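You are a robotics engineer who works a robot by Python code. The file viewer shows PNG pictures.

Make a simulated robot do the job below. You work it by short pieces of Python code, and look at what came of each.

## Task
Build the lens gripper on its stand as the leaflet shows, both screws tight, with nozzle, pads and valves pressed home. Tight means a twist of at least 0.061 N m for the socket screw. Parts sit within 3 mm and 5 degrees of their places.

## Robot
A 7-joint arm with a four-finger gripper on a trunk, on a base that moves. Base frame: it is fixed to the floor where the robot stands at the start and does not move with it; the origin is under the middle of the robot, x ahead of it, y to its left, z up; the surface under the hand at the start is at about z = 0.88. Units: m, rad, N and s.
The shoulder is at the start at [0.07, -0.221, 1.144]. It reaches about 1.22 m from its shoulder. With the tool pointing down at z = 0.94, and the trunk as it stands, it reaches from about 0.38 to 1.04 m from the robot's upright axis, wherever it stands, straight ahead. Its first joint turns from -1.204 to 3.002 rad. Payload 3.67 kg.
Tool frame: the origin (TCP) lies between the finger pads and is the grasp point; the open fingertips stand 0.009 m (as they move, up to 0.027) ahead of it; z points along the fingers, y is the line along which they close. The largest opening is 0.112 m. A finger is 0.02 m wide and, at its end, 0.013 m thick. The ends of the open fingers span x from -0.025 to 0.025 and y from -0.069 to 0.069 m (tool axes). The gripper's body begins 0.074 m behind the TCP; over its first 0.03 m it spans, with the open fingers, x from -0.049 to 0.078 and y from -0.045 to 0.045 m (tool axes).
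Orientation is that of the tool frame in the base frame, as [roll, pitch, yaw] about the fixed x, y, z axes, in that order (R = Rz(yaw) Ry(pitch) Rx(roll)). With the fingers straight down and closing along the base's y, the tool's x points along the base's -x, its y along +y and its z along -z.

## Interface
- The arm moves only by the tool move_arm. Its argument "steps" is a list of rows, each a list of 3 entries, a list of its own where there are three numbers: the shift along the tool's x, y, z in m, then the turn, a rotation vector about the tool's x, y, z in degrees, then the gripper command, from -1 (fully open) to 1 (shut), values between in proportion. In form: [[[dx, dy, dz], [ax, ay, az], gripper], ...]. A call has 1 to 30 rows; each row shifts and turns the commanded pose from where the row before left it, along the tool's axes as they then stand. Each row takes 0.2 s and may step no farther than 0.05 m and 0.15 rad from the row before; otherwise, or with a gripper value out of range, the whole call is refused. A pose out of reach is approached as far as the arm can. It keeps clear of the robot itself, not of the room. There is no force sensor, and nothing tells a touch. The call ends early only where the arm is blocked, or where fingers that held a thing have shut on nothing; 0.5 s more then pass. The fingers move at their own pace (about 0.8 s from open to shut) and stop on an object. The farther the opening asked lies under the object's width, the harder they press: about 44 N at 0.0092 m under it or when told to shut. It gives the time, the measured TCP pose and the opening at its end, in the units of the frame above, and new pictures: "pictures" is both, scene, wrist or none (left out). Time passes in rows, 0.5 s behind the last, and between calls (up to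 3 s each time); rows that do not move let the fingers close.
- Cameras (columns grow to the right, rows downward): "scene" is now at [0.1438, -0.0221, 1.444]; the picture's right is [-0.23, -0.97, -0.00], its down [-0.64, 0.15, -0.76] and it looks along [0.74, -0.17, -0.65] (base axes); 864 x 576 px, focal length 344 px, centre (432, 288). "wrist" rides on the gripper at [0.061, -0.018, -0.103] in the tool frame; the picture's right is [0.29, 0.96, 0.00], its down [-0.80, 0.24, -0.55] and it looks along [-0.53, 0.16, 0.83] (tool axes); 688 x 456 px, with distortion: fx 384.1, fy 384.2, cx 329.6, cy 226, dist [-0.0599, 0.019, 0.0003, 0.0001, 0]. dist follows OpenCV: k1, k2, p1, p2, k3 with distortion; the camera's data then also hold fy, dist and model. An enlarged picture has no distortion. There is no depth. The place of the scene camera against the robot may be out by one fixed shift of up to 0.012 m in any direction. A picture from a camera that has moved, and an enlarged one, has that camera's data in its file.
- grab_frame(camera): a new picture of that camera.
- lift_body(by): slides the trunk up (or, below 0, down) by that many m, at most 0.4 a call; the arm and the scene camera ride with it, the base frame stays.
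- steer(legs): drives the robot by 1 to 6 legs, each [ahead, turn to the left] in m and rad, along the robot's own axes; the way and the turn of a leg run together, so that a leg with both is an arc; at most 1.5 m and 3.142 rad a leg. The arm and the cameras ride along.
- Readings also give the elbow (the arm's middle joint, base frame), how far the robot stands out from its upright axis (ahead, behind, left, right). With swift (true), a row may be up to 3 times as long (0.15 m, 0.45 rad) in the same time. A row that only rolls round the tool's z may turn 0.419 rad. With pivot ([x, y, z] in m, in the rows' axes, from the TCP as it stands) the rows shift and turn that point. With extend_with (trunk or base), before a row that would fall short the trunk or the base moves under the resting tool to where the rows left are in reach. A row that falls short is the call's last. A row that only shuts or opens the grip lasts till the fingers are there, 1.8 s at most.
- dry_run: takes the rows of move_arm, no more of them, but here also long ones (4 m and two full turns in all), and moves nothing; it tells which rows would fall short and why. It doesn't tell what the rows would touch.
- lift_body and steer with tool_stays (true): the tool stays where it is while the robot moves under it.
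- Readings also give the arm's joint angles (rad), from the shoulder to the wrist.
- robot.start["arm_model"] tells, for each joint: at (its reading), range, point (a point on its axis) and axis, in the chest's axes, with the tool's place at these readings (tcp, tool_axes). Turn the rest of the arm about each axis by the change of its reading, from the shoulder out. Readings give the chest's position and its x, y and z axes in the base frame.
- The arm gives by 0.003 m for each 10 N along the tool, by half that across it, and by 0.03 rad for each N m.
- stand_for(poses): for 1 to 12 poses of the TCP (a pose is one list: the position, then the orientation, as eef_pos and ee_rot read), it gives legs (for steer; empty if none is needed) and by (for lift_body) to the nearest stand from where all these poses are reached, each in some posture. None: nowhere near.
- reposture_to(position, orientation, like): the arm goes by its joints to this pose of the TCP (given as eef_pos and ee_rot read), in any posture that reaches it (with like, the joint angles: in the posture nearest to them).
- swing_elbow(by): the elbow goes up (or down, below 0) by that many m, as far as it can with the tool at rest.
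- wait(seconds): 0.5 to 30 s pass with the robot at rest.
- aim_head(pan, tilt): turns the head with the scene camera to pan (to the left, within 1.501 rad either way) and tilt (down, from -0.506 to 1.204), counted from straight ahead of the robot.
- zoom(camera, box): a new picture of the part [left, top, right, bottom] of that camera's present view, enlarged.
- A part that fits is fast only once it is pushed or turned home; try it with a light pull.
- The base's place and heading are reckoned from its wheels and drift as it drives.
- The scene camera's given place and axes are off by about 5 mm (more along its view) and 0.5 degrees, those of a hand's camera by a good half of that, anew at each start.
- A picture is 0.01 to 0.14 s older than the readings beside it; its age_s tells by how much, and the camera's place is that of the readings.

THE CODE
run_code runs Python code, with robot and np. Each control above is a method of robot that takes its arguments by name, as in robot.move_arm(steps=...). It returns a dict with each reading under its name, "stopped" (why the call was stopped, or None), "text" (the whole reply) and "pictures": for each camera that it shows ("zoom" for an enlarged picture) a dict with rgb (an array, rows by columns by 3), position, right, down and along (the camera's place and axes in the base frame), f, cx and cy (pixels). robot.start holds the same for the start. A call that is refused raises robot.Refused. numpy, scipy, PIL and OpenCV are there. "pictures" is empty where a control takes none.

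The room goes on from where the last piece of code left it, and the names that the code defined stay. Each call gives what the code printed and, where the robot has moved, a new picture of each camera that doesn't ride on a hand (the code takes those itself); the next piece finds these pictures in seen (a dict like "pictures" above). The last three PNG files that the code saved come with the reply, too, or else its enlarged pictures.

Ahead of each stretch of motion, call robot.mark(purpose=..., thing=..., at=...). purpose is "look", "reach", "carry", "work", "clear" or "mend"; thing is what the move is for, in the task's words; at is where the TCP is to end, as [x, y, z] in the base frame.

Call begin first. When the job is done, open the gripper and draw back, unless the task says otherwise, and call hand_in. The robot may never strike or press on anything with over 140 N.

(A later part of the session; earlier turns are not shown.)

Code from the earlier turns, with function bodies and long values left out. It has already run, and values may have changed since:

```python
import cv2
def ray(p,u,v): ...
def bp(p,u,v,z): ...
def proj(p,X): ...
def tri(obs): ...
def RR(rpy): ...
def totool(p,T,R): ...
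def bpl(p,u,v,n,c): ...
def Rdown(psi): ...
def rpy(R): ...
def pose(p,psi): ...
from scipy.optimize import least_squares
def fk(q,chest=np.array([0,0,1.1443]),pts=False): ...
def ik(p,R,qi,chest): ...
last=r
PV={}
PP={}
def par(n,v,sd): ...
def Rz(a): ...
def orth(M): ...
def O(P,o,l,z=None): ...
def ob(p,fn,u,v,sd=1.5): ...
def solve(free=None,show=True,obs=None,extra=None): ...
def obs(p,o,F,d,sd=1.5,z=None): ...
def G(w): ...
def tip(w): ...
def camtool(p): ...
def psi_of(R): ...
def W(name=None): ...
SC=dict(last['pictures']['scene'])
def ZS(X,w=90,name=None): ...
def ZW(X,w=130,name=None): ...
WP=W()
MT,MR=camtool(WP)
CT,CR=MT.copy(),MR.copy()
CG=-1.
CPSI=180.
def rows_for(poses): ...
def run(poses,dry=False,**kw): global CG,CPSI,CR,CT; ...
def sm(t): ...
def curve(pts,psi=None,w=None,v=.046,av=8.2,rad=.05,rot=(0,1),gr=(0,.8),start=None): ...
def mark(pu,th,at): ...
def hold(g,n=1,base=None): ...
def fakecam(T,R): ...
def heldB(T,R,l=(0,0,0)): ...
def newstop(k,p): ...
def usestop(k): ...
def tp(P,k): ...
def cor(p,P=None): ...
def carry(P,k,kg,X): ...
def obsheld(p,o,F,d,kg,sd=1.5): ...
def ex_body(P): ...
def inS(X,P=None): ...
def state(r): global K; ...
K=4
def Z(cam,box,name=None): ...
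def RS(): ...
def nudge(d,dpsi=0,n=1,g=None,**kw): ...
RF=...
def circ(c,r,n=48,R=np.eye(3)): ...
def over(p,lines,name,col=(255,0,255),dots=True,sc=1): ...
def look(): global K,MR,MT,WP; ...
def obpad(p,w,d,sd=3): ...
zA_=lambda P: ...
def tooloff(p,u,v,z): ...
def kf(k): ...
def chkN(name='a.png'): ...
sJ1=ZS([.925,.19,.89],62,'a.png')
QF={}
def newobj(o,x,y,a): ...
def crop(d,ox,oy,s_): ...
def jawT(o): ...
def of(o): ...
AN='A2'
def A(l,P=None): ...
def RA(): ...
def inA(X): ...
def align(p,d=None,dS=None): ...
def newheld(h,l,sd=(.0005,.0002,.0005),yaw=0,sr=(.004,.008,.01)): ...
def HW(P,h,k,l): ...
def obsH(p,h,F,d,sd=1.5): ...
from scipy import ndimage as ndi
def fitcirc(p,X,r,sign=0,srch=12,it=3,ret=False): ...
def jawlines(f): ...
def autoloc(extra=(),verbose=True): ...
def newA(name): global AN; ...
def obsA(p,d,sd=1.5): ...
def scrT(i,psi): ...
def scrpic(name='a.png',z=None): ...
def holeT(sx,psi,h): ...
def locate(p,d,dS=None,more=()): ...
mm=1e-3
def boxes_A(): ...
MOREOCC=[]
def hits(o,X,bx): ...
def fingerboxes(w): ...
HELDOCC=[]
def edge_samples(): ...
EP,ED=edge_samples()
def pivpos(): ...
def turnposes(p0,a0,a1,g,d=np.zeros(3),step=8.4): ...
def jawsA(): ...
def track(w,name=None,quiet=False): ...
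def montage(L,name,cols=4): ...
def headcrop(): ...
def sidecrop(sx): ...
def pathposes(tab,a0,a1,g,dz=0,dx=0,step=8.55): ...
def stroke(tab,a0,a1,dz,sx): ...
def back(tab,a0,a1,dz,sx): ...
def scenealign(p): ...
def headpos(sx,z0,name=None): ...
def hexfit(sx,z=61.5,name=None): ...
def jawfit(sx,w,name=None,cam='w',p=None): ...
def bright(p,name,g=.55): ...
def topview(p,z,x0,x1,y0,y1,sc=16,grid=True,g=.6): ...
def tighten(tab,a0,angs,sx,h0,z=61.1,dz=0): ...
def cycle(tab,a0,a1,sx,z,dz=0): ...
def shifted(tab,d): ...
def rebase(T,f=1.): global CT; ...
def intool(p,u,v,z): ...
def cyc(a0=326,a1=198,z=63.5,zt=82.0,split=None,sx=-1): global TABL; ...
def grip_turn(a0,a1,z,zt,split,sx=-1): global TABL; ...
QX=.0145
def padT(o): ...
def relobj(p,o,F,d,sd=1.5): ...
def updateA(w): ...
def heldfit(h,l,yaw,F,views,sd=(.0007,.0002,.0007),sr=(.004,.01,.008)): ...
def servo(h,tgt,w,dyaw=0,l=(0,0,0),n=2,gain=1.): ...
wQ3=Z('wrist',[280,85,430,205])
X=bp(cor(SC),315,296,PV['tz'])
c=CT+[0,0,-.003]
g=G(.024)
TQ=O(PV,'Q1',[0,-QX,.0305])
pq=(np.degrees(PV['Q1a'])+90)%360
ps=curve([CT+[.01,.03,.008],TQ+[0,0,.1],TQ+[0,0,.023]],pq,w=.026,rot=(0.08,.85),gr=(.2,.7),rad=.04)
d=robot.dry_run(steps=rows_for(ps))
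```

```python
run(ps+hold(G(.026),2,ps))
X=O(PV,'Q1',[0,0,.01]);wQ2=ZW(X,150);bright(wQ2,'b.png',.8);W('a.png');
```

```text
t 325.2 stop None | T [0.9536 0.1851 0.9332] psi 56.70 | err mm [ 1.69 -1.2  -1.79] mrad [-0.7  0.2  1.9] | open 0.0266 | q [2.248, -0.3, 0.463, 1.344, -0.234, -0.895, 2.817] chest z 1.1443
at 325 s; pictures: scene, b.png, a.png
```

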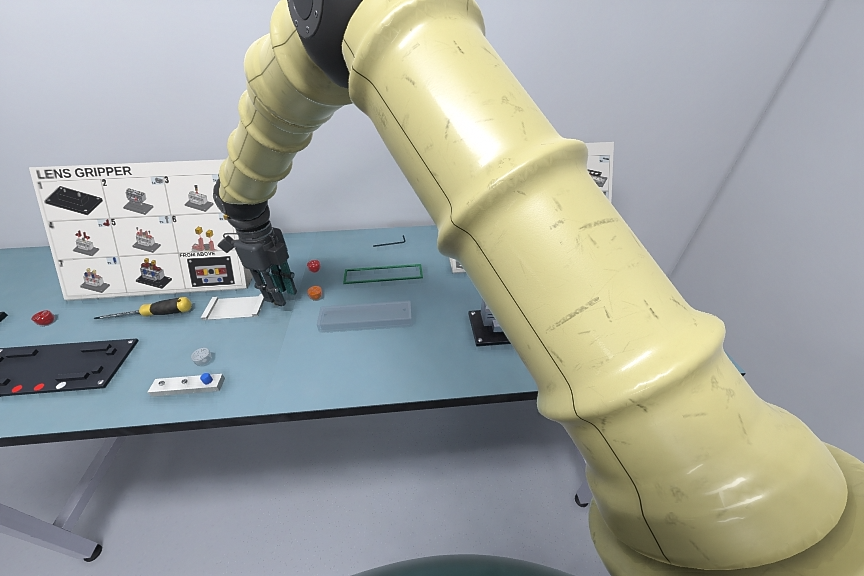

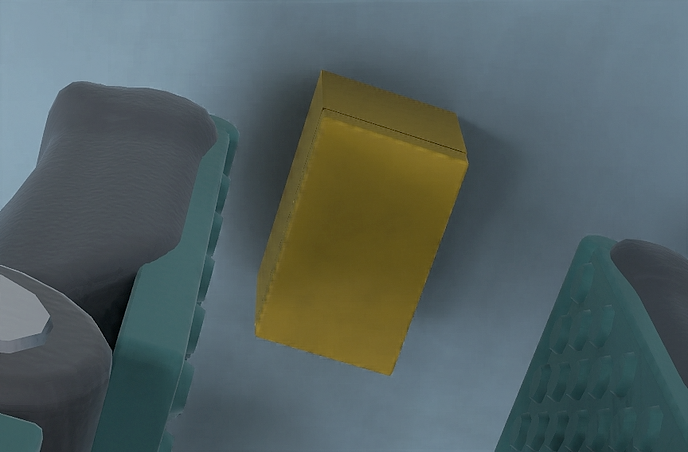

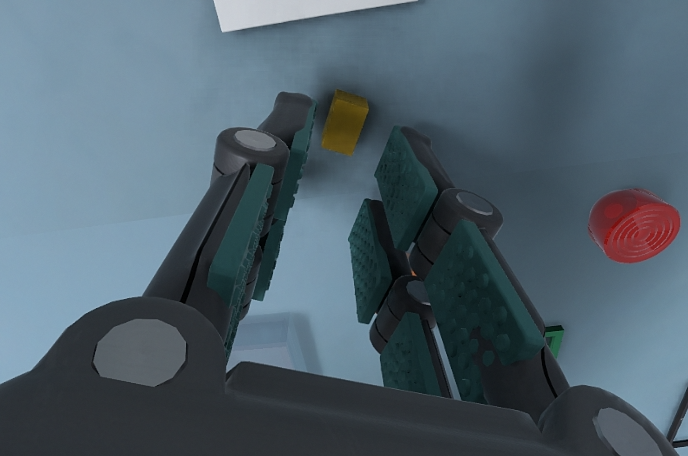

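```python
T,R=relobj(wQ2,'Q1',QF,{'t-+':(323,117),'t++':(469,162),'t+-':(391,376),'t--':(255,337),'b-+':(321,69),'b++':(457,113)})
TQ=O(PV,'Q1',[0,-QX,.0305])-(T-CT)*.8;pq=(np.degrees(PV['Q1a'])+90)%360;Rq=Rdown(pq)
run([(TQ+[0,0,h],Rq,G(w)) for h,w in((.01,.026),(.003,.022),(0,.022),(0,.022),(0,0))])
zq=MT[2]-PV['tz'];print(zq)
if .011<last['opening']<.0135:
    PSA=np.degrees(PV[AN+'a'])%360;lq=np.array([.0145,-.0002,zq])
    TP=A([-.0182,-.0003,.076])-Rdown(PSA-91.3)@lq;mark('carry','second pad',TP)
    ps=curve([[CT[0],CT[1],.99],TP+[0,0,.052],TP+[0,0,.018]],PSA-91.3,rot=(.08,.85),rad=.025,v=.045)
    run(ps+hold(1,2,ps))
    HELDOCC[:]=[((.004,-.007,.015),(.026,.007,.033))]
    T,R=track(.0123);updateA(.0123)
    wQ3=Z('wrist',[280,85,430,205]);bright(wQ3,'a.png',.8);sQ3=ZS(A([-.012,0,.075]),62,'b.png')
```

```text
rms 0.6863506521554478 bad []
Q1 in tool mm [14.5418 -0.8182 51.9399] yaw 326.66777328475933 psi 56.70059735489377 true-cmd [ 0.999  -0.6882 -1.5554]
t 326.5 stop None | T [0.9509 0.1868 0.9113] psi 56.65 | err mm [-0.42  0.07 -2.02] mrad [-0.2  2.5 -0.2] | open 0.0123 | q [2.227, -0.312, 0.449, 1.349, -0.23, -0.867, 2.815] chest z 1.1435
0.029719555953178767
t 331.1 stop None | T [ 0.7853 -0.2674  1.036 ] psi 170.16 | err mm [1.34 2.23 0.8 ] mrad [1.2 3.  2.9] | open 0.0123 | q [2.601, 0.73, 0.487, 2.086, -1.014, -1.075, 0.976] chest z 1.1438
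  track n 474 of 534 rms 0.27 tool in A [-19.65  15.81 123.87] tilt [-0.5 -1.6] psi 169.96 true-cmd(A) [-1.58  1.61  0.16]
too few
at 331 s; pictures: scene, a.png, b.png
```

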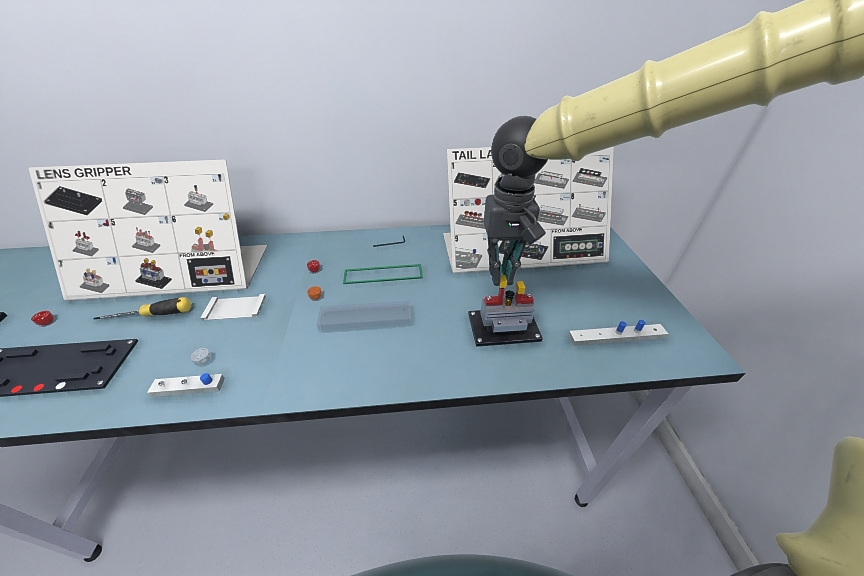

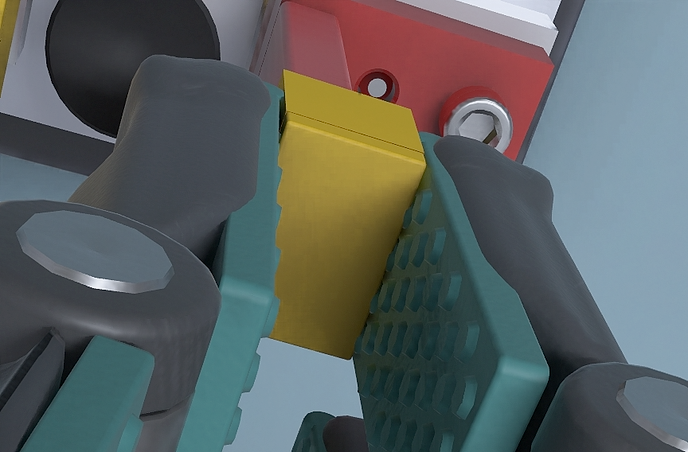

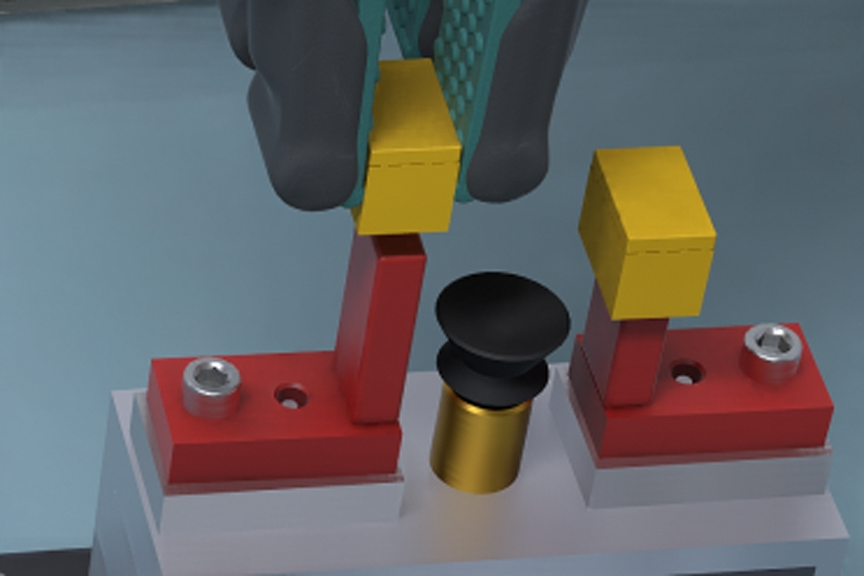

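```python
print(scenealign(sQ3))
heldfit('H4',lq,np.pi/2,QF,[(wQ3,{'b+-':(283,68),'b--':(411,108),'t--':(427,163),'t-+':(351,360),'t+-':(288,120)}),(sQ3,{'b--':(359,235),'b+-':(448,231),'t+-':(460,146),'t--':(371,150),'t++':(430,58)})])
L=[inA(HW(PV,'H4',K,l))*1e3 for l in([0,0,0],[0,.0097,0],[0,0,.015])];print(L);yw=np.degrees(np.arctan2(-(L[1]-L[0])[0],(L[1]-L[0])[1]));print(yw)
print([inA(bp(cor(sQ3),*uv,A([0,0,.0877])[2]))*1e3 for uv in((376,258),(427,255))])
tg=[-18.2,-.4]
e=servo('H4',tg+[90.5],.0123,-1.2-yw,gain=.8)
if np.hypot(e[0]-tg[0],e[1]-tg[1])>.45: e=servo('H4',tg+[max(89.2,e[2]-1.5)],.0123,gain=.8)
wQ3=Z('wrist',[280,85,430,205]);bright(wQ3,'a.png',.8);sQ3=ZS(A([-.012,0,.075]),62,'b.png')
```

```text
[-1.75  0.25]
rms 0.6863039921582532 bad []
H4x=0.0155(0.1)  H4y=-0.0003(0.1)  H4z=0.0295(0.1)  H4u=0.0021(3.6)  H4v=0.0038(6.0)  H4a=1.5720(4.5)
[array([-19.7585,   0.227 ,  94.3728]), array([-19.5443,   9.9245,  94.3202]), array([-19.781 ,   0.3087, 109.3725])]
-1.2650175887427577
[array([-22.1898,  -6.8179,  87.7   ]), array([-14.9884,  -6.8115,  87.7   ])]
t 331.7 stop None | T [ 0.7832 -0.2701  1.0324] psi 170.04 | err mm [-0.16  0.63  0.24] mrad [-1.6  2.  -0.4] | open 0.0123 | q [2.601, 0.733, 0.482, 2.089, -1.019, -1.07, 0.976] chest z 1.1434
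  track n 516 of 563 rms 0.27 tool in A [-17.41  14.69 120.57] tilt [-0.8 -1.7] psi 169.96 true-cmd(A) [-0.57  0.99 -0.05]
  held at [-17.5313  -0.8965  91.0708]
t 332.1 stop None | T [ 0.7847 -0.271   1.0318] psi 170.10 | err mm [ 0.95 -0.74  0.9 ] mrad [-0.5  1.1  0.7] | open 0.0123 | q [2.599, 0.733, 0.48, 2.091, -1.021, -1.068, 0.976] chest z 1.1434
  track n 496 of 541 rms 0.27 tool in A [-17.16  14.98 119.33] tilt [-0.6 -1.6] psi 169.96 true-cmd(A) [ 0.21  0.88 -0.1 ]
  held at [-17.2732  -0.607   89.825 ]
at 332 s; pictures: scene, a.png, b.png
```

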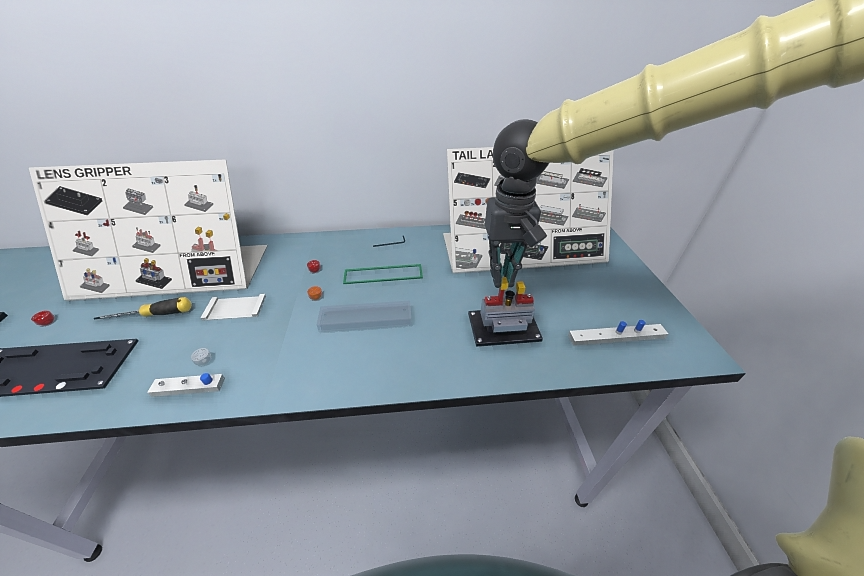

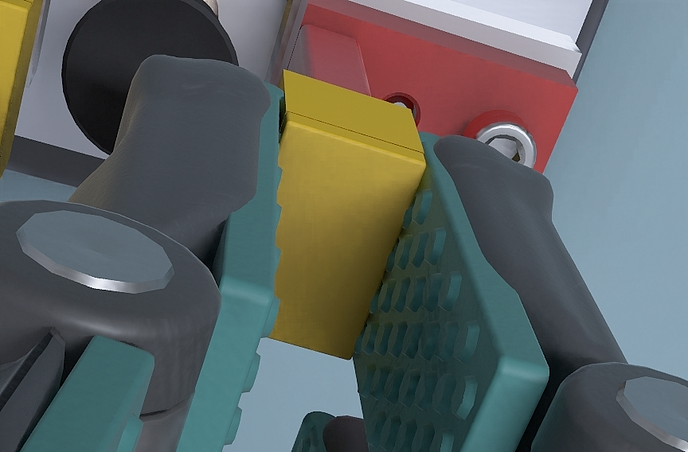

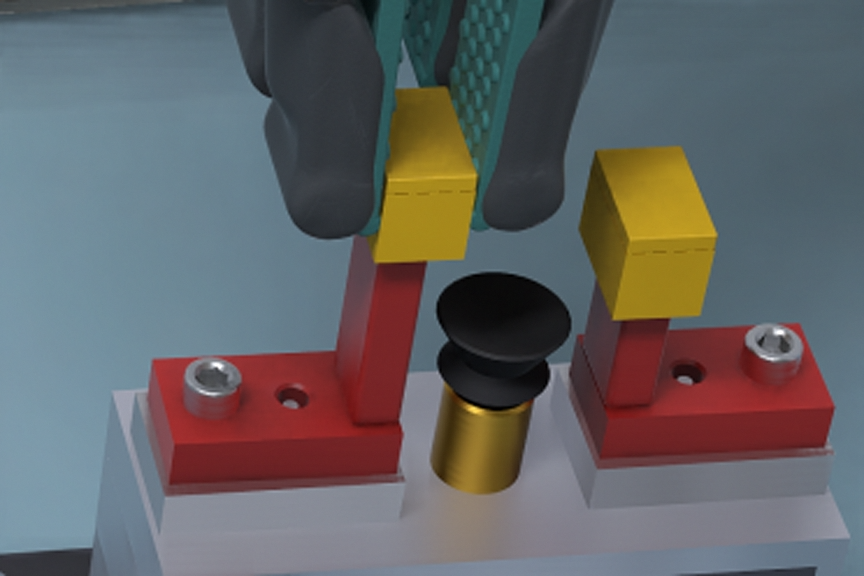

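```python
tg=[-18.4,-.4]
e=servo('H4',tg+[89.2],.0123)
if np.hypot(e[0]-tg[0],e[1]-tg[1])<.65:
    c=CT+RA()@[(tg[0]-e[0])*.7e-3,(tg[1]-e[1])*.7e-3,0]
    run([(c+[0,0,-d],CR,CG) for d in(.001,.003,.005,.007)])
    track(.0123);e=inA(HW(PV,'H4',K,[0,0,0]))*1e3;print(e)
wQ3=Z('wrist',[280,85,430,205]);bright(wQ3,'a.png',.8);sQ3=ZS(A([-.012,0,.075]),62,'b.png')
```

```text
t 332.8 stop None | T [ 0.7841 -0.2692  1.0311] psi 170.13 | err mm [-0.1  -0.06  0.79] mrad [-0.2  1.8  1.2] | open 0.0123 | q [2.597, 0.73, 0.48, 2.089, -1.021, -1.066, 0.976] chest z 1.1434
  track n 502 of 554 rms 0.25 tool in A [-18.02  15.4  118.73] tilt [-0.6 -1.2] psi 169.96 true-cmd(A) [ 0.49  1.1  -0.07]
  held at [-18.1278  -0.1706  89.2214]
t 333.8 stop None | T [ 0.7852 -0.2693  1.0227] psi 170.15 | err mm [ 1.16 -0.37 -0.64] mrad [0.6 2.4 1.6] | open 0.0123 | q [2.588, 0.728, 0.475, 2.093, -1.03, -1.052, 0.981] chest z 1.1434
  track n 501 of 554 rms 0.28 tool in A [-18.06  15.27 111.01] tilt [-0.7 -1.5] psi 169.98 true-cmd(A) [ 0.64  1.13 -0.78]
[-18.1665  -0.3093  81.5088]
at 334 s; pictures: scene, a.png, b.png
```

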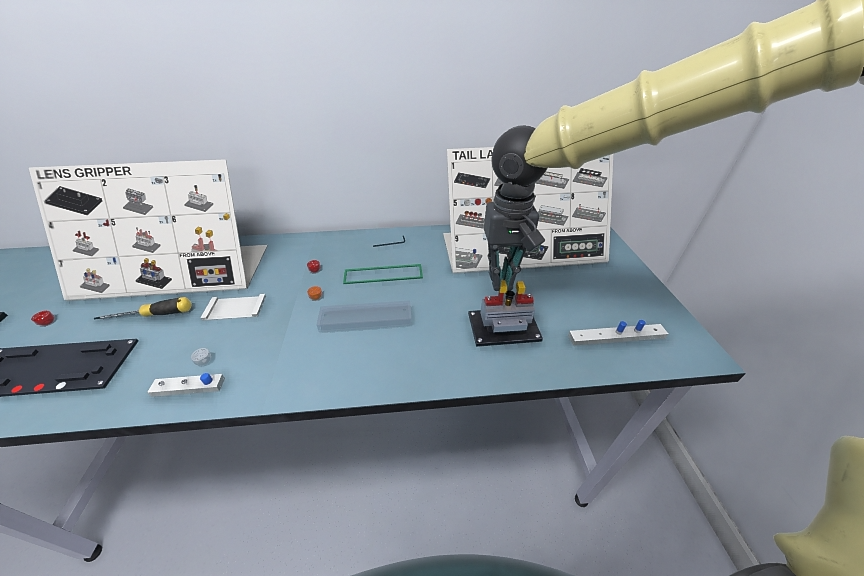

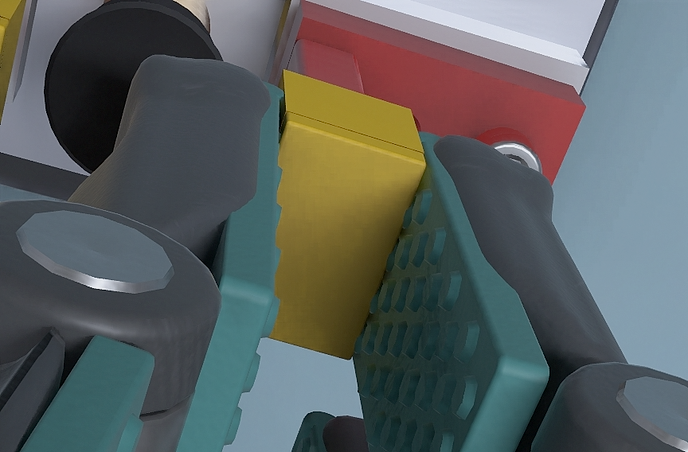

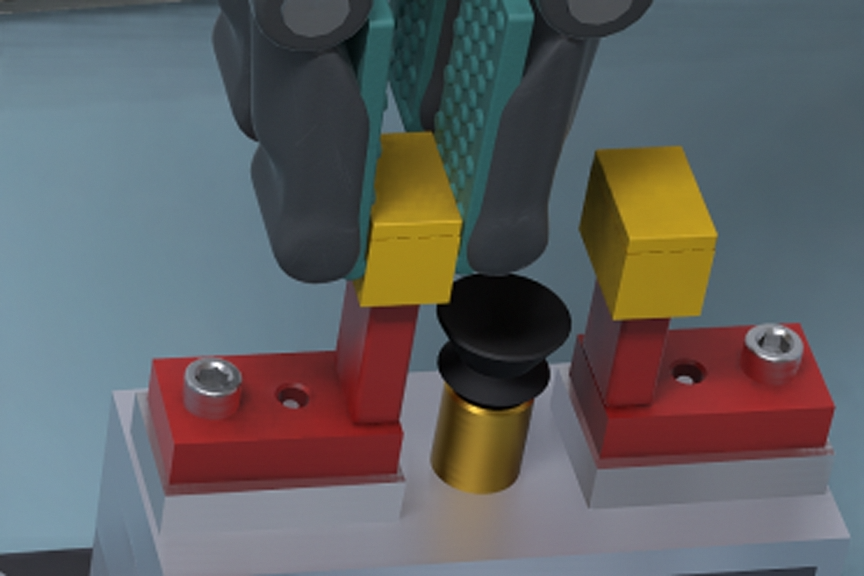

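```python
mark('work','second pad',TP)
c=CT.copy()
run([(c+[0,0,-d],CR,CG) for d in(.003,.006,.009,.012,.012)])
track(.0123);e1=inA(HW(PV,'H4',K,[0,0,0]))*1e3;print(e1);ZS(A([-.012,0,.075]),62,'a.png')
if e1[2]<76.7:
    c=CT.copy()
    run([(c+[0,0,d],CR,CG) for d in(.005,.0092,.0092)])
    track(.0123);print(inA(HW(PV,'H4',K,[0,0,0]))*1e3);ZS(A([-.012,0,.075]),62,'b.png')
sV=ZS(O(PV,'R',[.02,0,.028]),45);rt=PV['tz']+PV['rH'];X=O(PV,'R',RF['i2'](PV))
over(sV,[circ(X-[0,0,.001],.007),circ([*X[:2],rt],.007)],'c.png')
```

```text
t 334.9 stop None | T [ 0.785  -0.269   1.0174] psi 170.25 | err mm [ 1.   -0.01  6.07] mrad [ 0.2 -0.9  3.2] | open 0.0123 | q [2.578, 0.731, 0.476, 2.096, -1.042, -1.044, 0.988] chest z 1.1435
  track n 502 of 550 rms 0.29 tool in A [-18.24  15.16 105.39] tilt [-2.4 -0.2] psi 169.99 true-cmd(A) [0.46 1.02 5.6 ]
[-18.3946  -0.3778  75.8688]
t 335.6 stop None | T [ 0.7835 -0.2695  1.0175] psi 170.24 | err mm [-0.56 -0.53 -2.95] mrad [ 4.  -3.3  3.1] | open 0.0123 | q [2.585, 0.733, 0.473, 2.1, -1.042, -1.042, 0.988] chest z 1.1429
  track n 514 of 571 rms 0.28 tool in A [-18.18  15.14 105.42] tilt [-3.4  0.2] psi 169.95 true-cmd(A) [ 0.52  0.99 -3.57]
[-18.3741  -0.3951  75.8929]
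at 336 s; pictures: scene, a.png, b.png, c.png
```

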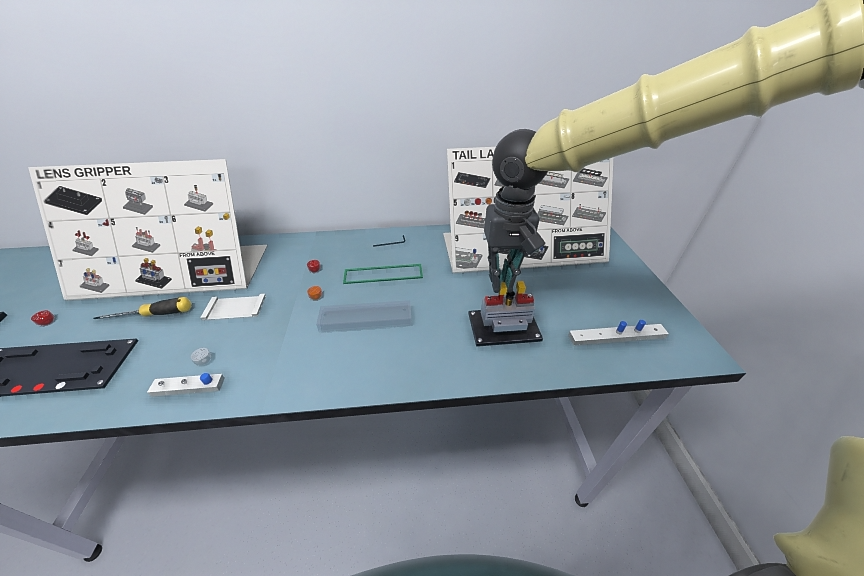

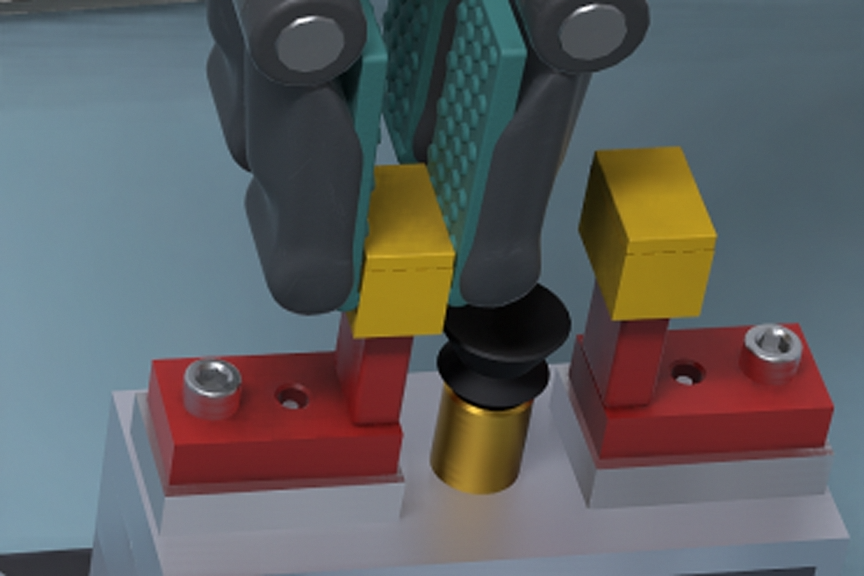

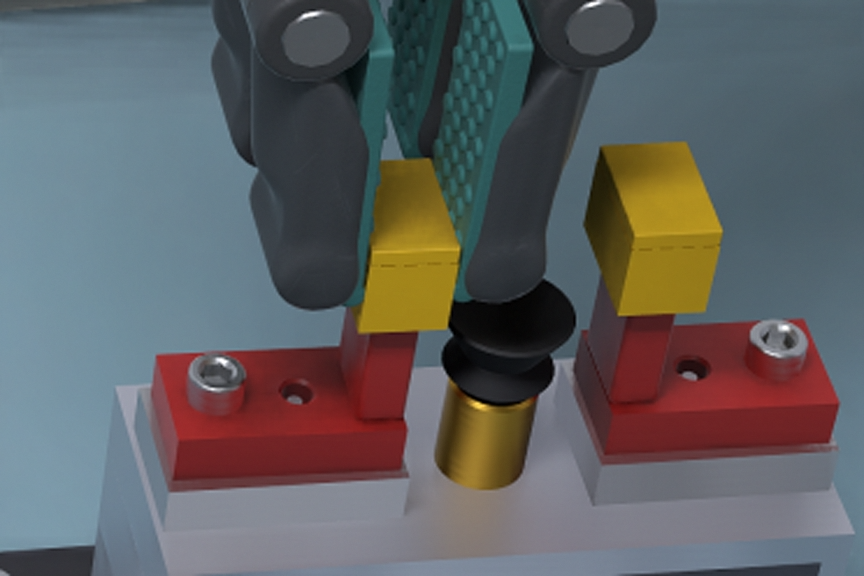

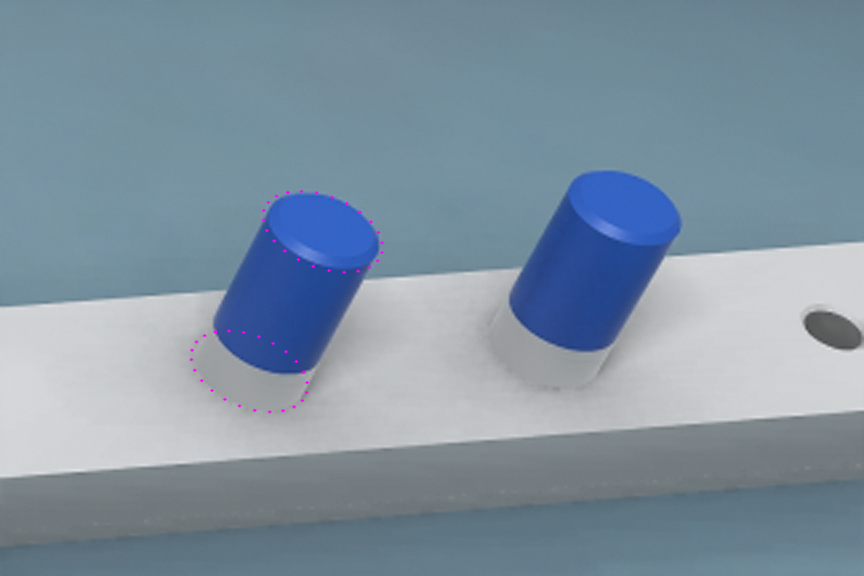

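```python
HELDOCC[:]=[];MOREOCC.append(((-25.2,-10.7,75.5),(-11.6,10,91.6)))
c=CT+[0,0,-.004];g=G(.022)
mark('clear','second pad',c+[0,0,.03])
run([(c,CR,1.),(c,CR,1.),(c,CR,g),(c+[0,0,.01],CR,g),(c+[0,0,.027],CR,g)])
VX=-.0185;VZ=.0095   # valve axis and top in the tool frame
def valT(i,psi): return O(PV,'R',RF[f'i{i}'](PV))-Rdown(psi)@[VX,-.0002,VZ]
TV_=valT(2,150);mark('reach','first valve',TV_)
ps=curve([CT+[-.02,-.015,.008],TV_+[0,0,.1],TV_+[0,0,.03]],150,w=.026,rot=(0.15,.85),gr=(.2,.7),rad=.035)
run(ps+hold(G(.026),2,ps))
X=O(PV,'R',RF['i2'](PV));wV=ZW(X,150);W('a.png')
over(wV,[circ(X-[0,0,.001],.0067)],'b.png');print(proj(cor(wV),X-[0,0,.001]),fitcirc(wV,X-[0,0,.001],.0067,0,srch=36))
```

```text
t 337.3 stop None | T [ 0.7858 -0.2692  1.0431] psi 170.17 | err mm [ 1.78 -0.28 -0.38] mrad [ 1.4 -1.6  1.9] | open 0.0213 | q [2.613, 0.738, 0.49, 2.084, -1.009, -1.087, 0.969] chest z 1.1439
t 341.0 stop None | T [ 0.6704 -0.4996  0.9624] psi 149.93 | err mm [ 0.59 -2.25 -0.27] mrad [ 0.9  1.4 -1.3] | open 0.0244 | q [2.67, 1.607, 0.579, 2.199, -1.531, -1.677, 1.138] chest z 1.1442
[[345.28   221.7392]] (array([337.9714, 233.6047]), np.float64(0.9712811893604539), 0.7333333333333333)
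at 341 s; pictures: scene, a.png, b.png
```

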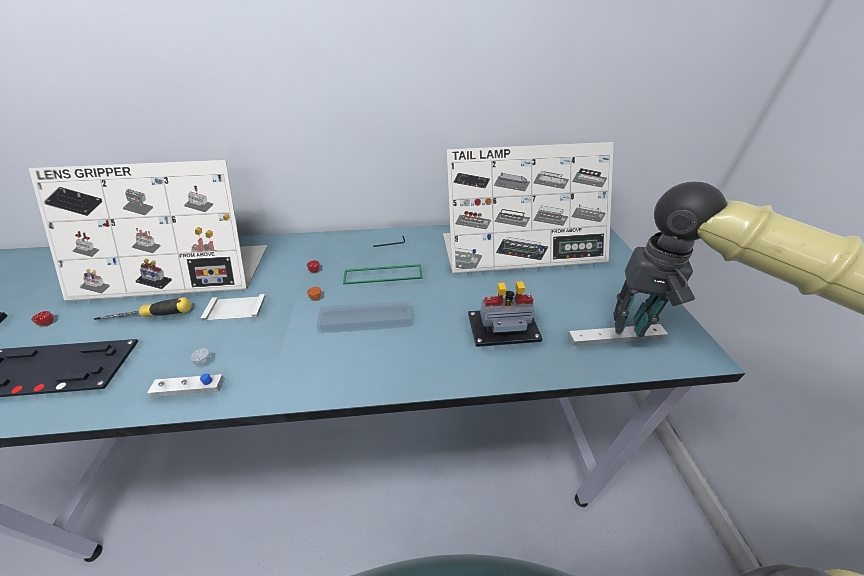

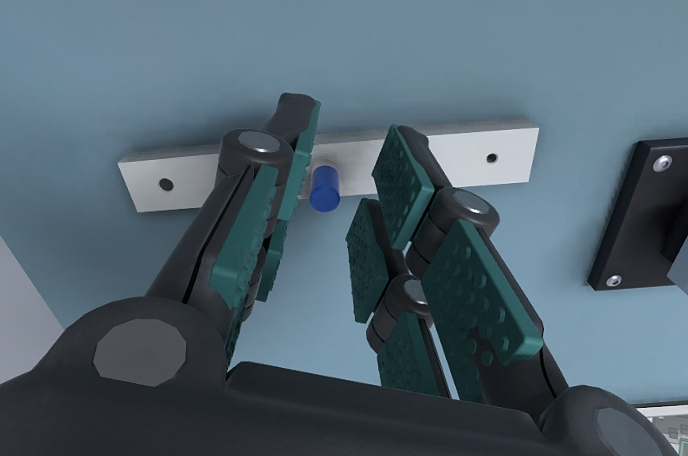

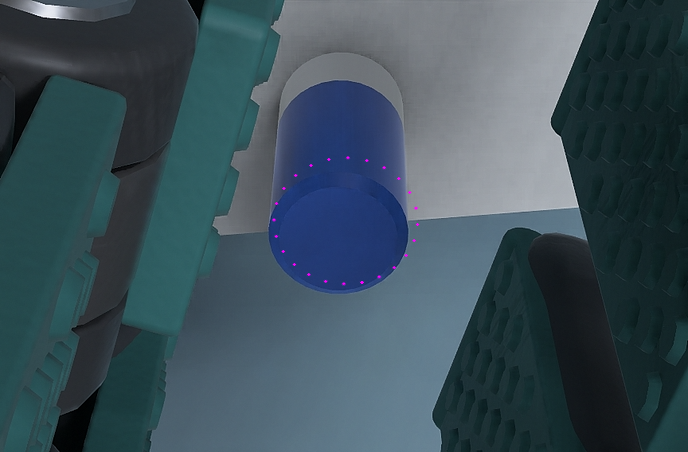

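```python
print(last['elbow'],last['stands out'])
print([bp(cor(SC),*uv,0) for uv in((650,445),(720,560))])
print(fk(np.array(last['joint angles']),np.array(last['chest position']),True)[2])
```

```text
[0.2582, -0.7413, 1.135] [0.566, 0.28, 0.3, 0.826]
[array([ 0.7323, -1.0446,  0.    ]), array([ 0.3486, -1.0056,  0.    ])]
[array([ 0.231 , -0.1376,  1.1443]), array([ 0.231 , -0.2229,  1.1443]), array([ 0.2284, -0.3789,  1.1393]), array([ 0.2588, -0.7434,  1.1314]), array([ 0.4047, -0.6855,  1.149 ]), array([ 0.6703, -0.4991,  1.1834]), array([ 0.6702, -0.499 ,  1.1284])]
at 341 s; pictures: none, as the robot has not moved
```

```python
def valveoff(i,srch=30):
    X=O(PV,'R',RF[f'i{i}'](PV))-[0,0,.001];p=ZW(X,150);c,k,inl=fitcirc(p,X,.0065,0,srch=srch);l=tooloff(p,*c,X[2])-[0,0,.001]
    print('valve top in tool',l*1e3,round(k,3),round(inl,2));over(p,[circ(bp(cor(p),*c,X[2]),.0065)],'b.png');return l,inl
LV=np.array([VX,-.0003,VZ])
l,_=valveoff(2);c=CT+MR@(l-LV)
run([(c+[0,0,h],CR,G(w)) for h,w in((.017,.025),(.006,.025),(.001,.025),(0,.025),(0,.025))])
l,inl=valveoff(2)
```

```text
valve top in tool [-18.3508   1.1813  39.2014] 1.0 0.77
t 342.3 stop None | T [ 0.6705 -0.495   0.9324] psi 149.96 | err mm [ 0.18  0.95 -0.59] mrad [ 2.4 -0.1 -0.7] | open 0.0244 | q [2.637, 1.607, 0.545, 2.206, -1.571, -1.623, 1.14] chest z 1.1442
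valve top in tool [-19.4033  -1.5877   9.181 ] 1.001 0.56
at 342 s; pictures: scene, b.png
```

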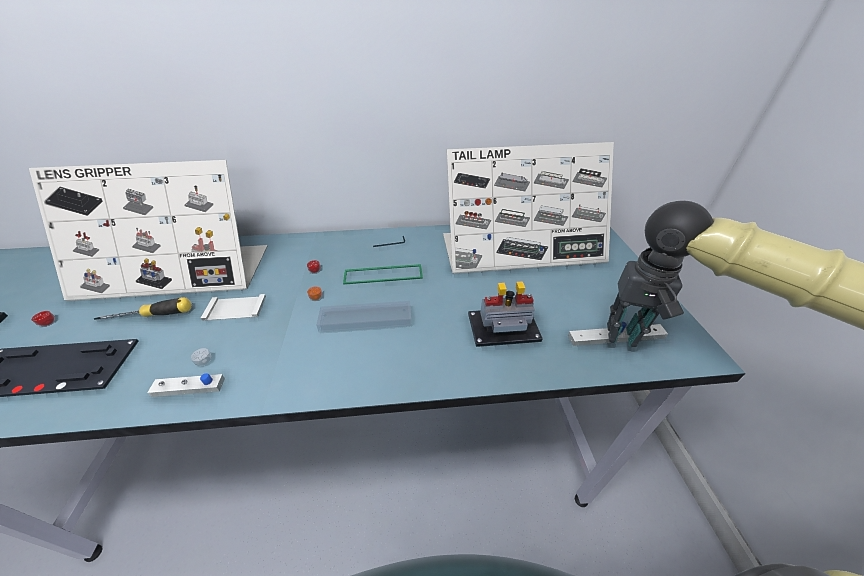

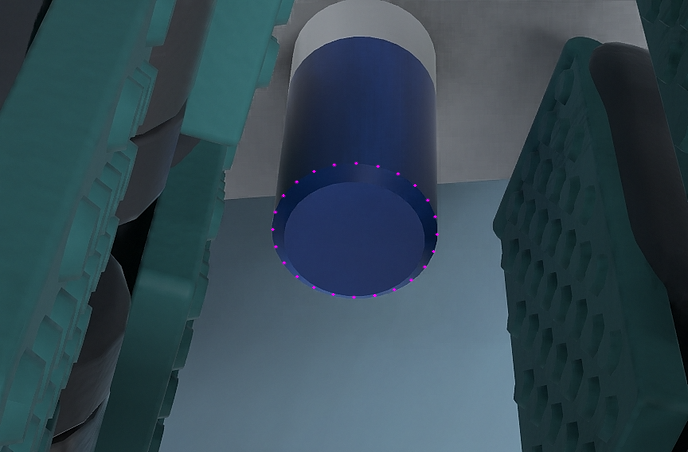

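```python
def takevalve(l,sx,name):
    global lv
    d=MR@(l-LV)*.85;d[2]=0
    run([(CT+d,CR,G(.021)),(CT+d,CR,G(.021)),(CT+d,CR,1.)])
    lv=np.array([VX,-.0003,(l[2]+MT[2]-PV['tz']-PV['iH2'])/2])
    if not .0115<last['opening']<.0145: return
    f=lambda x,y,z:A([x*mm,y*mm,z*mm])-Rdown(150)@lv
    mark('carry',name,A([sx*.022,-.029,.044])-Rdown(171.3)@lv)
    ps=[(CT+[0,0,h],CR,CG) for h in(.005,.013)]
    ps+=curve([ps[-1][0]+[0,0,.06],f(sx*22+25,-50,80),f(sx*22,-35,68)],150,start=(ps[-1][0],CPSI,CG),rad=.03,v=.04)
    run(ps+hold(1,2,ps))
    HELDOCC[:]=[((-.027,-.008,.008),(-.01,.008,.05))]
    track(.013,'c.png')
takevalve(l,-1,'first valve')
wV=Z('wrist',[255,140,405,260]);bright(wV,'a.png',.7);sV=ZS(A([-.022,-.03,.04]),60,'b.png')
```

```text
t 343.2 stop None | T [ 0.6711 -0.4977  0.9327] psi 149.88 | err mm [ 0.59 -0.46 -0.32] mrad [ 4.8  1.3 -2.2] | open 0.0133 | q [2.637, 1.614, 0.548, 2.203, -1.573, -1.628, 1.133] chest z 1.1447
t 346.0 stop None | T [ 0.7223 -0.2491  0.9882] psi 149.97 | err mm [ 2.21 -0.36 -0.58] mrad [ 5.1  1.3 -0.6] | open 0.0133 | q [2.37, 0.963, 0.778, 2.255, -1.283, -1.241, 1.592] chest z 1.1442
Traceback (most recent call last):
  File "code119", line 15, in <module>
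    takevalve(l,-1,'first valve')
    ~~~~~~~~~^^^^^^^^^^^^^^^^^^^^
  File "code119", line 14, in takevalve
    track(.013,'c.png')
    ~~~~~^^^^^^^^^^^^^^
  File "code65", line 8, in track
    Xw,Dw,uv=Xw[vis],Dw[vis],uv[vis];lo=np.maximum(uv.min(0)-14,0);hi=np.minimum(uv.max(0)+14,[688,456])
                                                   ~~~~~~^^^
ValueError: zero-size array to reduction operation minimum which has no identity
at 346 s; pictures: scene
```

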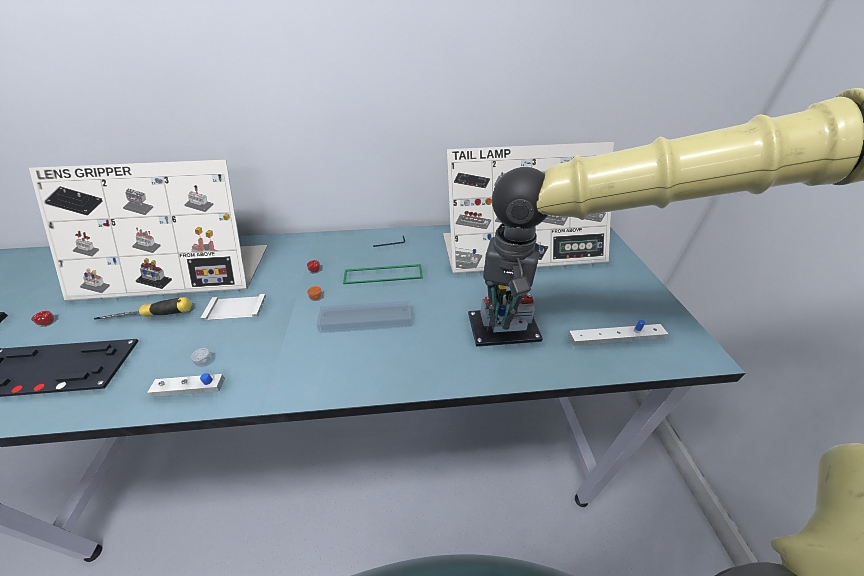

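```python
wV0=Z('wrist',[60,90,480,366]);bright(wV0,'c.png',.8)
wV=Z('wrist',[255,140,405,260]);bright(wV,'a.png',.7);sV=ZS(A([-.018,-.03,.03]),66,'b.png')
autoloc();
```

```text
s+- [3.4 2.9] 0.998 1.0 True
rms 0.08081770696724777 bad []
tool in A [-28.7261 -50.2385  76.7456] psi 149.95 true-cmd [ 1.8265 -0.5549 -0.5852]
at 346 s; pictures: c.png, a.png, b.png
```

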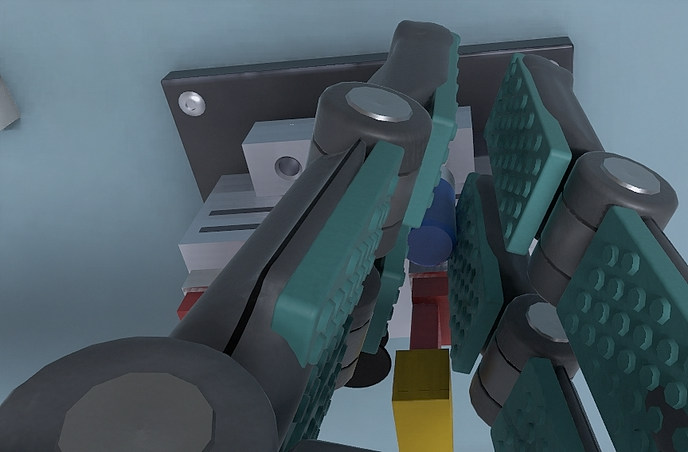

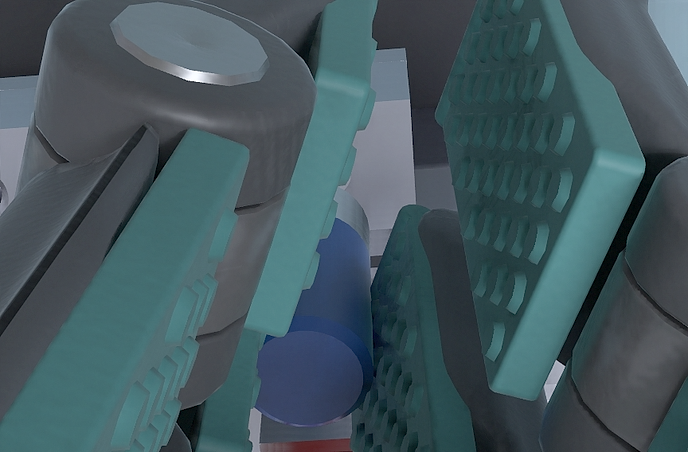

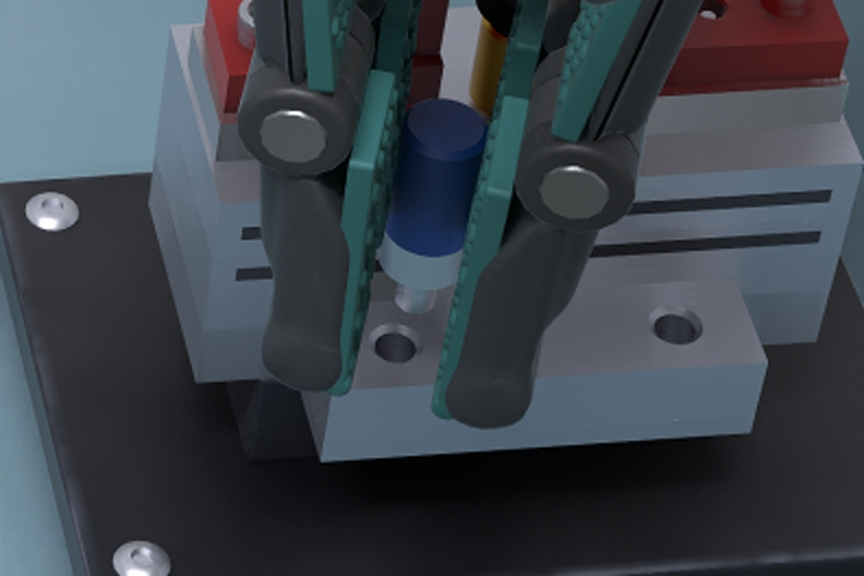

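```python
IM=np.zeros((456,688),np.uint8)
for P_ in([(300,98),(335,103),(338,150),(340,235),(305,250),(290,305),(268,315),(248,362),(688,420),(688,456),(0,456),(0,383),(65,330),(120,298),(155,295),(243,178),(247,140),(280,133)],[(372,120),(412,128),(425,182),(460,186),(479,205),(478,232),(535,330),(572,388),(370,385),(350,320),(333,300),(335,225),(348,195),(358,170)]): cv2.fillPoly(IM,[np.array(P_)],1)
IM=cv2.dilate(IM,np.ones((13,13),np.uint8))
def track(w,name=None,quiet=False):
    usestop(K);names=kf(K);T,R=tp(PV,K);q=cor(WP);o=q['position']
    Xw=A([0,0,0])+EP@RA().T;Dw=ED@RA().T;B_,Oc=boxes_A();Bs=B_+np.array([1,-1])[None,:,None]*.00015
    vis=~hits(inA(o),EP,np.r_[Bs,Oc])
    uv=proj(q,Xw);vis&=(uv[:,0]>6)&(uv[:,0]<682)&(uv[:,1]>4)&(uv[:,1]<350)&((Xw-o)@q['along']>.05)
    vis&=IM[np.clip(uv[:,1],0,455).astype(int),np.clip(uv[:,0],0,687).astype(int)]==0
    Xw,Dw,uv=Xw[vis],Dw[vis],uv[vis];lo=np.maximum(uv.min(0)-14,0);hi=np.minimum(uv.max(0)+14,[688,456])
    cc=(lo+hi)/2;hw=np.maximum((hi-lo)/2,[130,85]);lo=np.maximum(cc-hw,0);hi=np.minimum(cc+hw,[688,456])
    p=Z('wrist',[*lo,*hi]);im=ndi.gaussian_filter(p['rgb'].astype(float),(.9,.9,0));H,Wd=im.shape[:2]
    def smp(Q): return np.stack([ndi.map_coordinates(im[...,c],[Q[...,1],Q[...,0]],order=1,mode='nearest') for c in range(3)],-1)
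    sd=np.array([.001,.001,.001,.004,.004,.008]);x=np.array([PV[n] for n in names])/sd
    def pj(x,X=Xw): P=dict(PV);P.update(zip(names,x*sd));return proj(cor(p,P),X)
    u0=pj(x);t=pj(x,Xw+Dw*1e-4)-u0;N=np.stack([t[:,1],-t[:,0]],1);N/=np.linalg.norm(N,axis=1)[:,None]
    def gr(Q): return np.linalg.norm(smp(Q+N*.8)-smp(Q-N*.8),axis=-1)
    ix=[0,1,2,5];J=np.stack([pj(x+np.eye(6)[i])-u0 for i in ix],-1);g=np.arange(-2.7,2.8,.3)
    cand=np.array([(a,b,c,d) for a in g for b in g for c in(-1.4,-.7,0,.7,1.4) for d in(-1.6,-.8,0,.8,1.6)])
    sc=np.sqrt(np.minimum(gr(u0+np.einsum('nij,cj->cni',J,cand)),40)).sum(1);x[ix]+=cand[sc.argmax()]
    for rng in(3,3,2,2,1.5):
        u=pj(x);off=np.arange(-rng,rng+.01,.125);Gd=gr(u+off[:,None,None]*N);i=Gd.argmax(0);ok=(Gd.max(0)>9)&(i>0)&(i<len(off)-1)&(u[:,0]>3)&(u[:,0]<Wd-4)&(u[:,1]>3)&(u[:,1]<H-4)
        tg=u+off[i][:,None]*N;wt=np.ones(ok.sum())
        for _ in range(3):
            f=least_squares(lambda x:np.r_[((pj(x)-tg)*N).sum(1)[ok]*wt,x],x);x=f.x;e=((pj(x)-tg)*N).sum(1)[ok];wt=1/np.sqrt(1+(e/.6)**2)
    PV.update(zip(names,x*sd));PP.update({n:(PV[n],PP[n][1]) for n in names})
    T,R=tp(PV,K)
    if not quiet: print('  track n',ok.sum(),'of',len(ok),'rms %.2f'%np.sqrt((e**2).mean()),'tool in A',np.round(inA(T)*1e3,2),'tilt',np.round((RA().T@R[:,2])[:2]*1e3,1),'psi %.2f'%psi_of(R),'true-cmd(A)',np.round(RA().T@(T-CT)*1e3,2))
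    if name: over(p,[np.repeat(Xw[ok],2,0)],name)
    return T,R
T,R=track(.013,'c.png')
align(sV,{'v-':(394,343),'v+':(676,325),'l+':(767,362),'t-+':(170,26),'b--':(196,382),'b+-':(817,341)})
X,e=tri([(cor(wV),309,376),(cor(sV),448,123)]);lv=R.T@(X-T);print('top',inA(X)*1e3,lv*1e3,e[0]*1e3)
def valvelines(T,R,lv): return [circ(T+R@(lv+[0,0,z]),r) for z,r in((0,.0055),(.028,.0065),(.037,.003))]
over(sV,valvelines(T,R,lv),'b.png',col=(255,255,0));over(wV,valvelines(T,R,lv)[:2],'a.png',col=(255,255,0))
```

```text
track n 167 of 172 rms 0.21 tool in A [-28.64 -49.81  75.86] tilt [-4.9 -1.6] psi 149.76 true-cmd(A) [ 0.35  2.32 -1.47]
shift [0.9216 1.0738] res [-1.7  0.1  1.2 -0.  -0.1 -0.7 -1.   0.8 -0.2  0.5  1.8 -0.8]
top [-22.366  -35.2412  69.5314] [-15.8753  -0.518    6.2761] 0.08021729409378577
at 346 s; pictures: c.png, b.png, a.png
```

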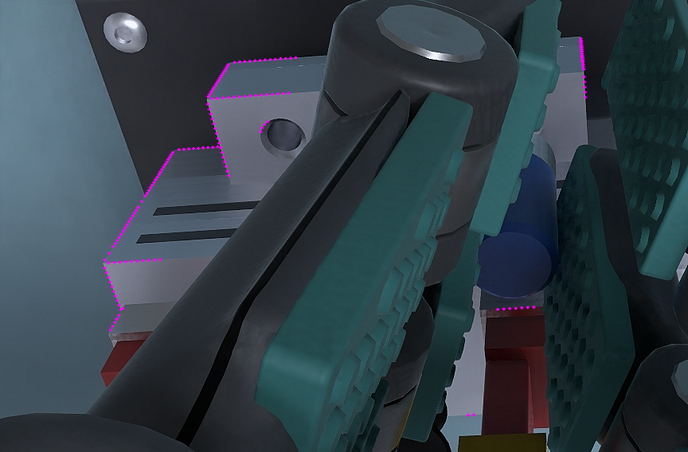

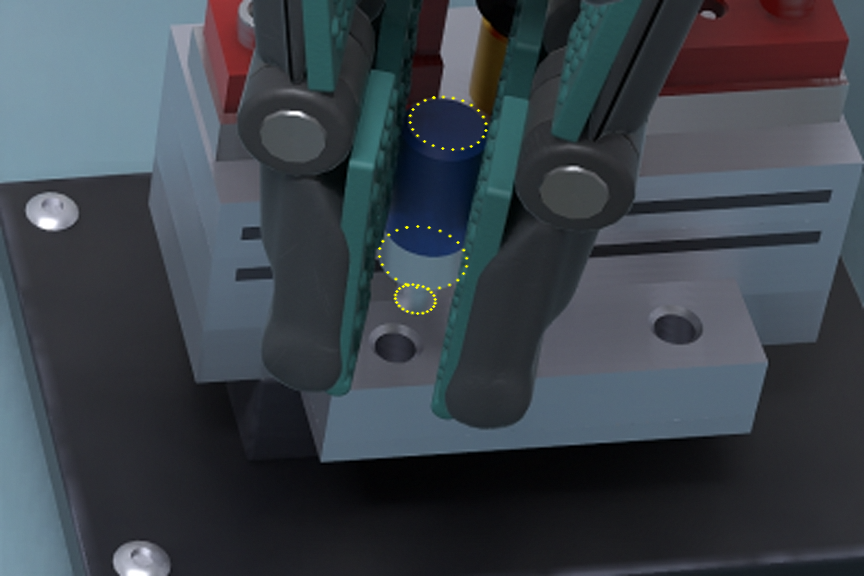

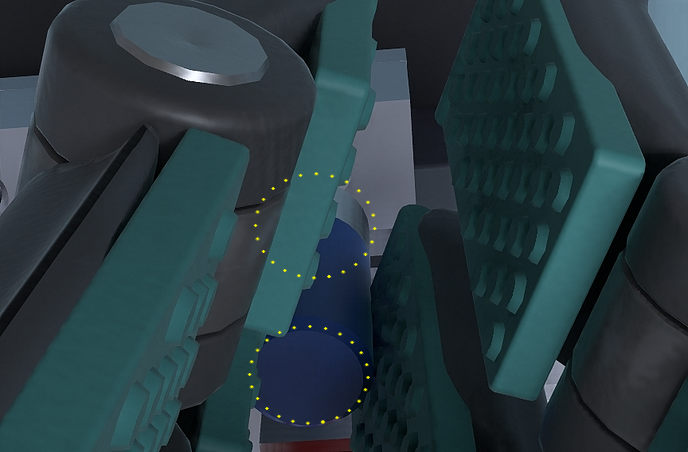

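```python
lv=intool(wV,305.5,377,.0094);print(lv*1e3,inA(T+R@lv)*1e3)
over(sV,valvelines(T,R,lv),'b.png',col=(255,255,0));over(wV,valvelines(T,R,lv)[:2]+[circ(T+R@(lv+[0,0,.021]),.0065)],'a.png',col=(255,255,0))
```

```text
[-18.2942  -0.1789   9.4   ] [-21.8089 -32.8715  66.4011]
at 346 s; pictures: b.png, a.png
```

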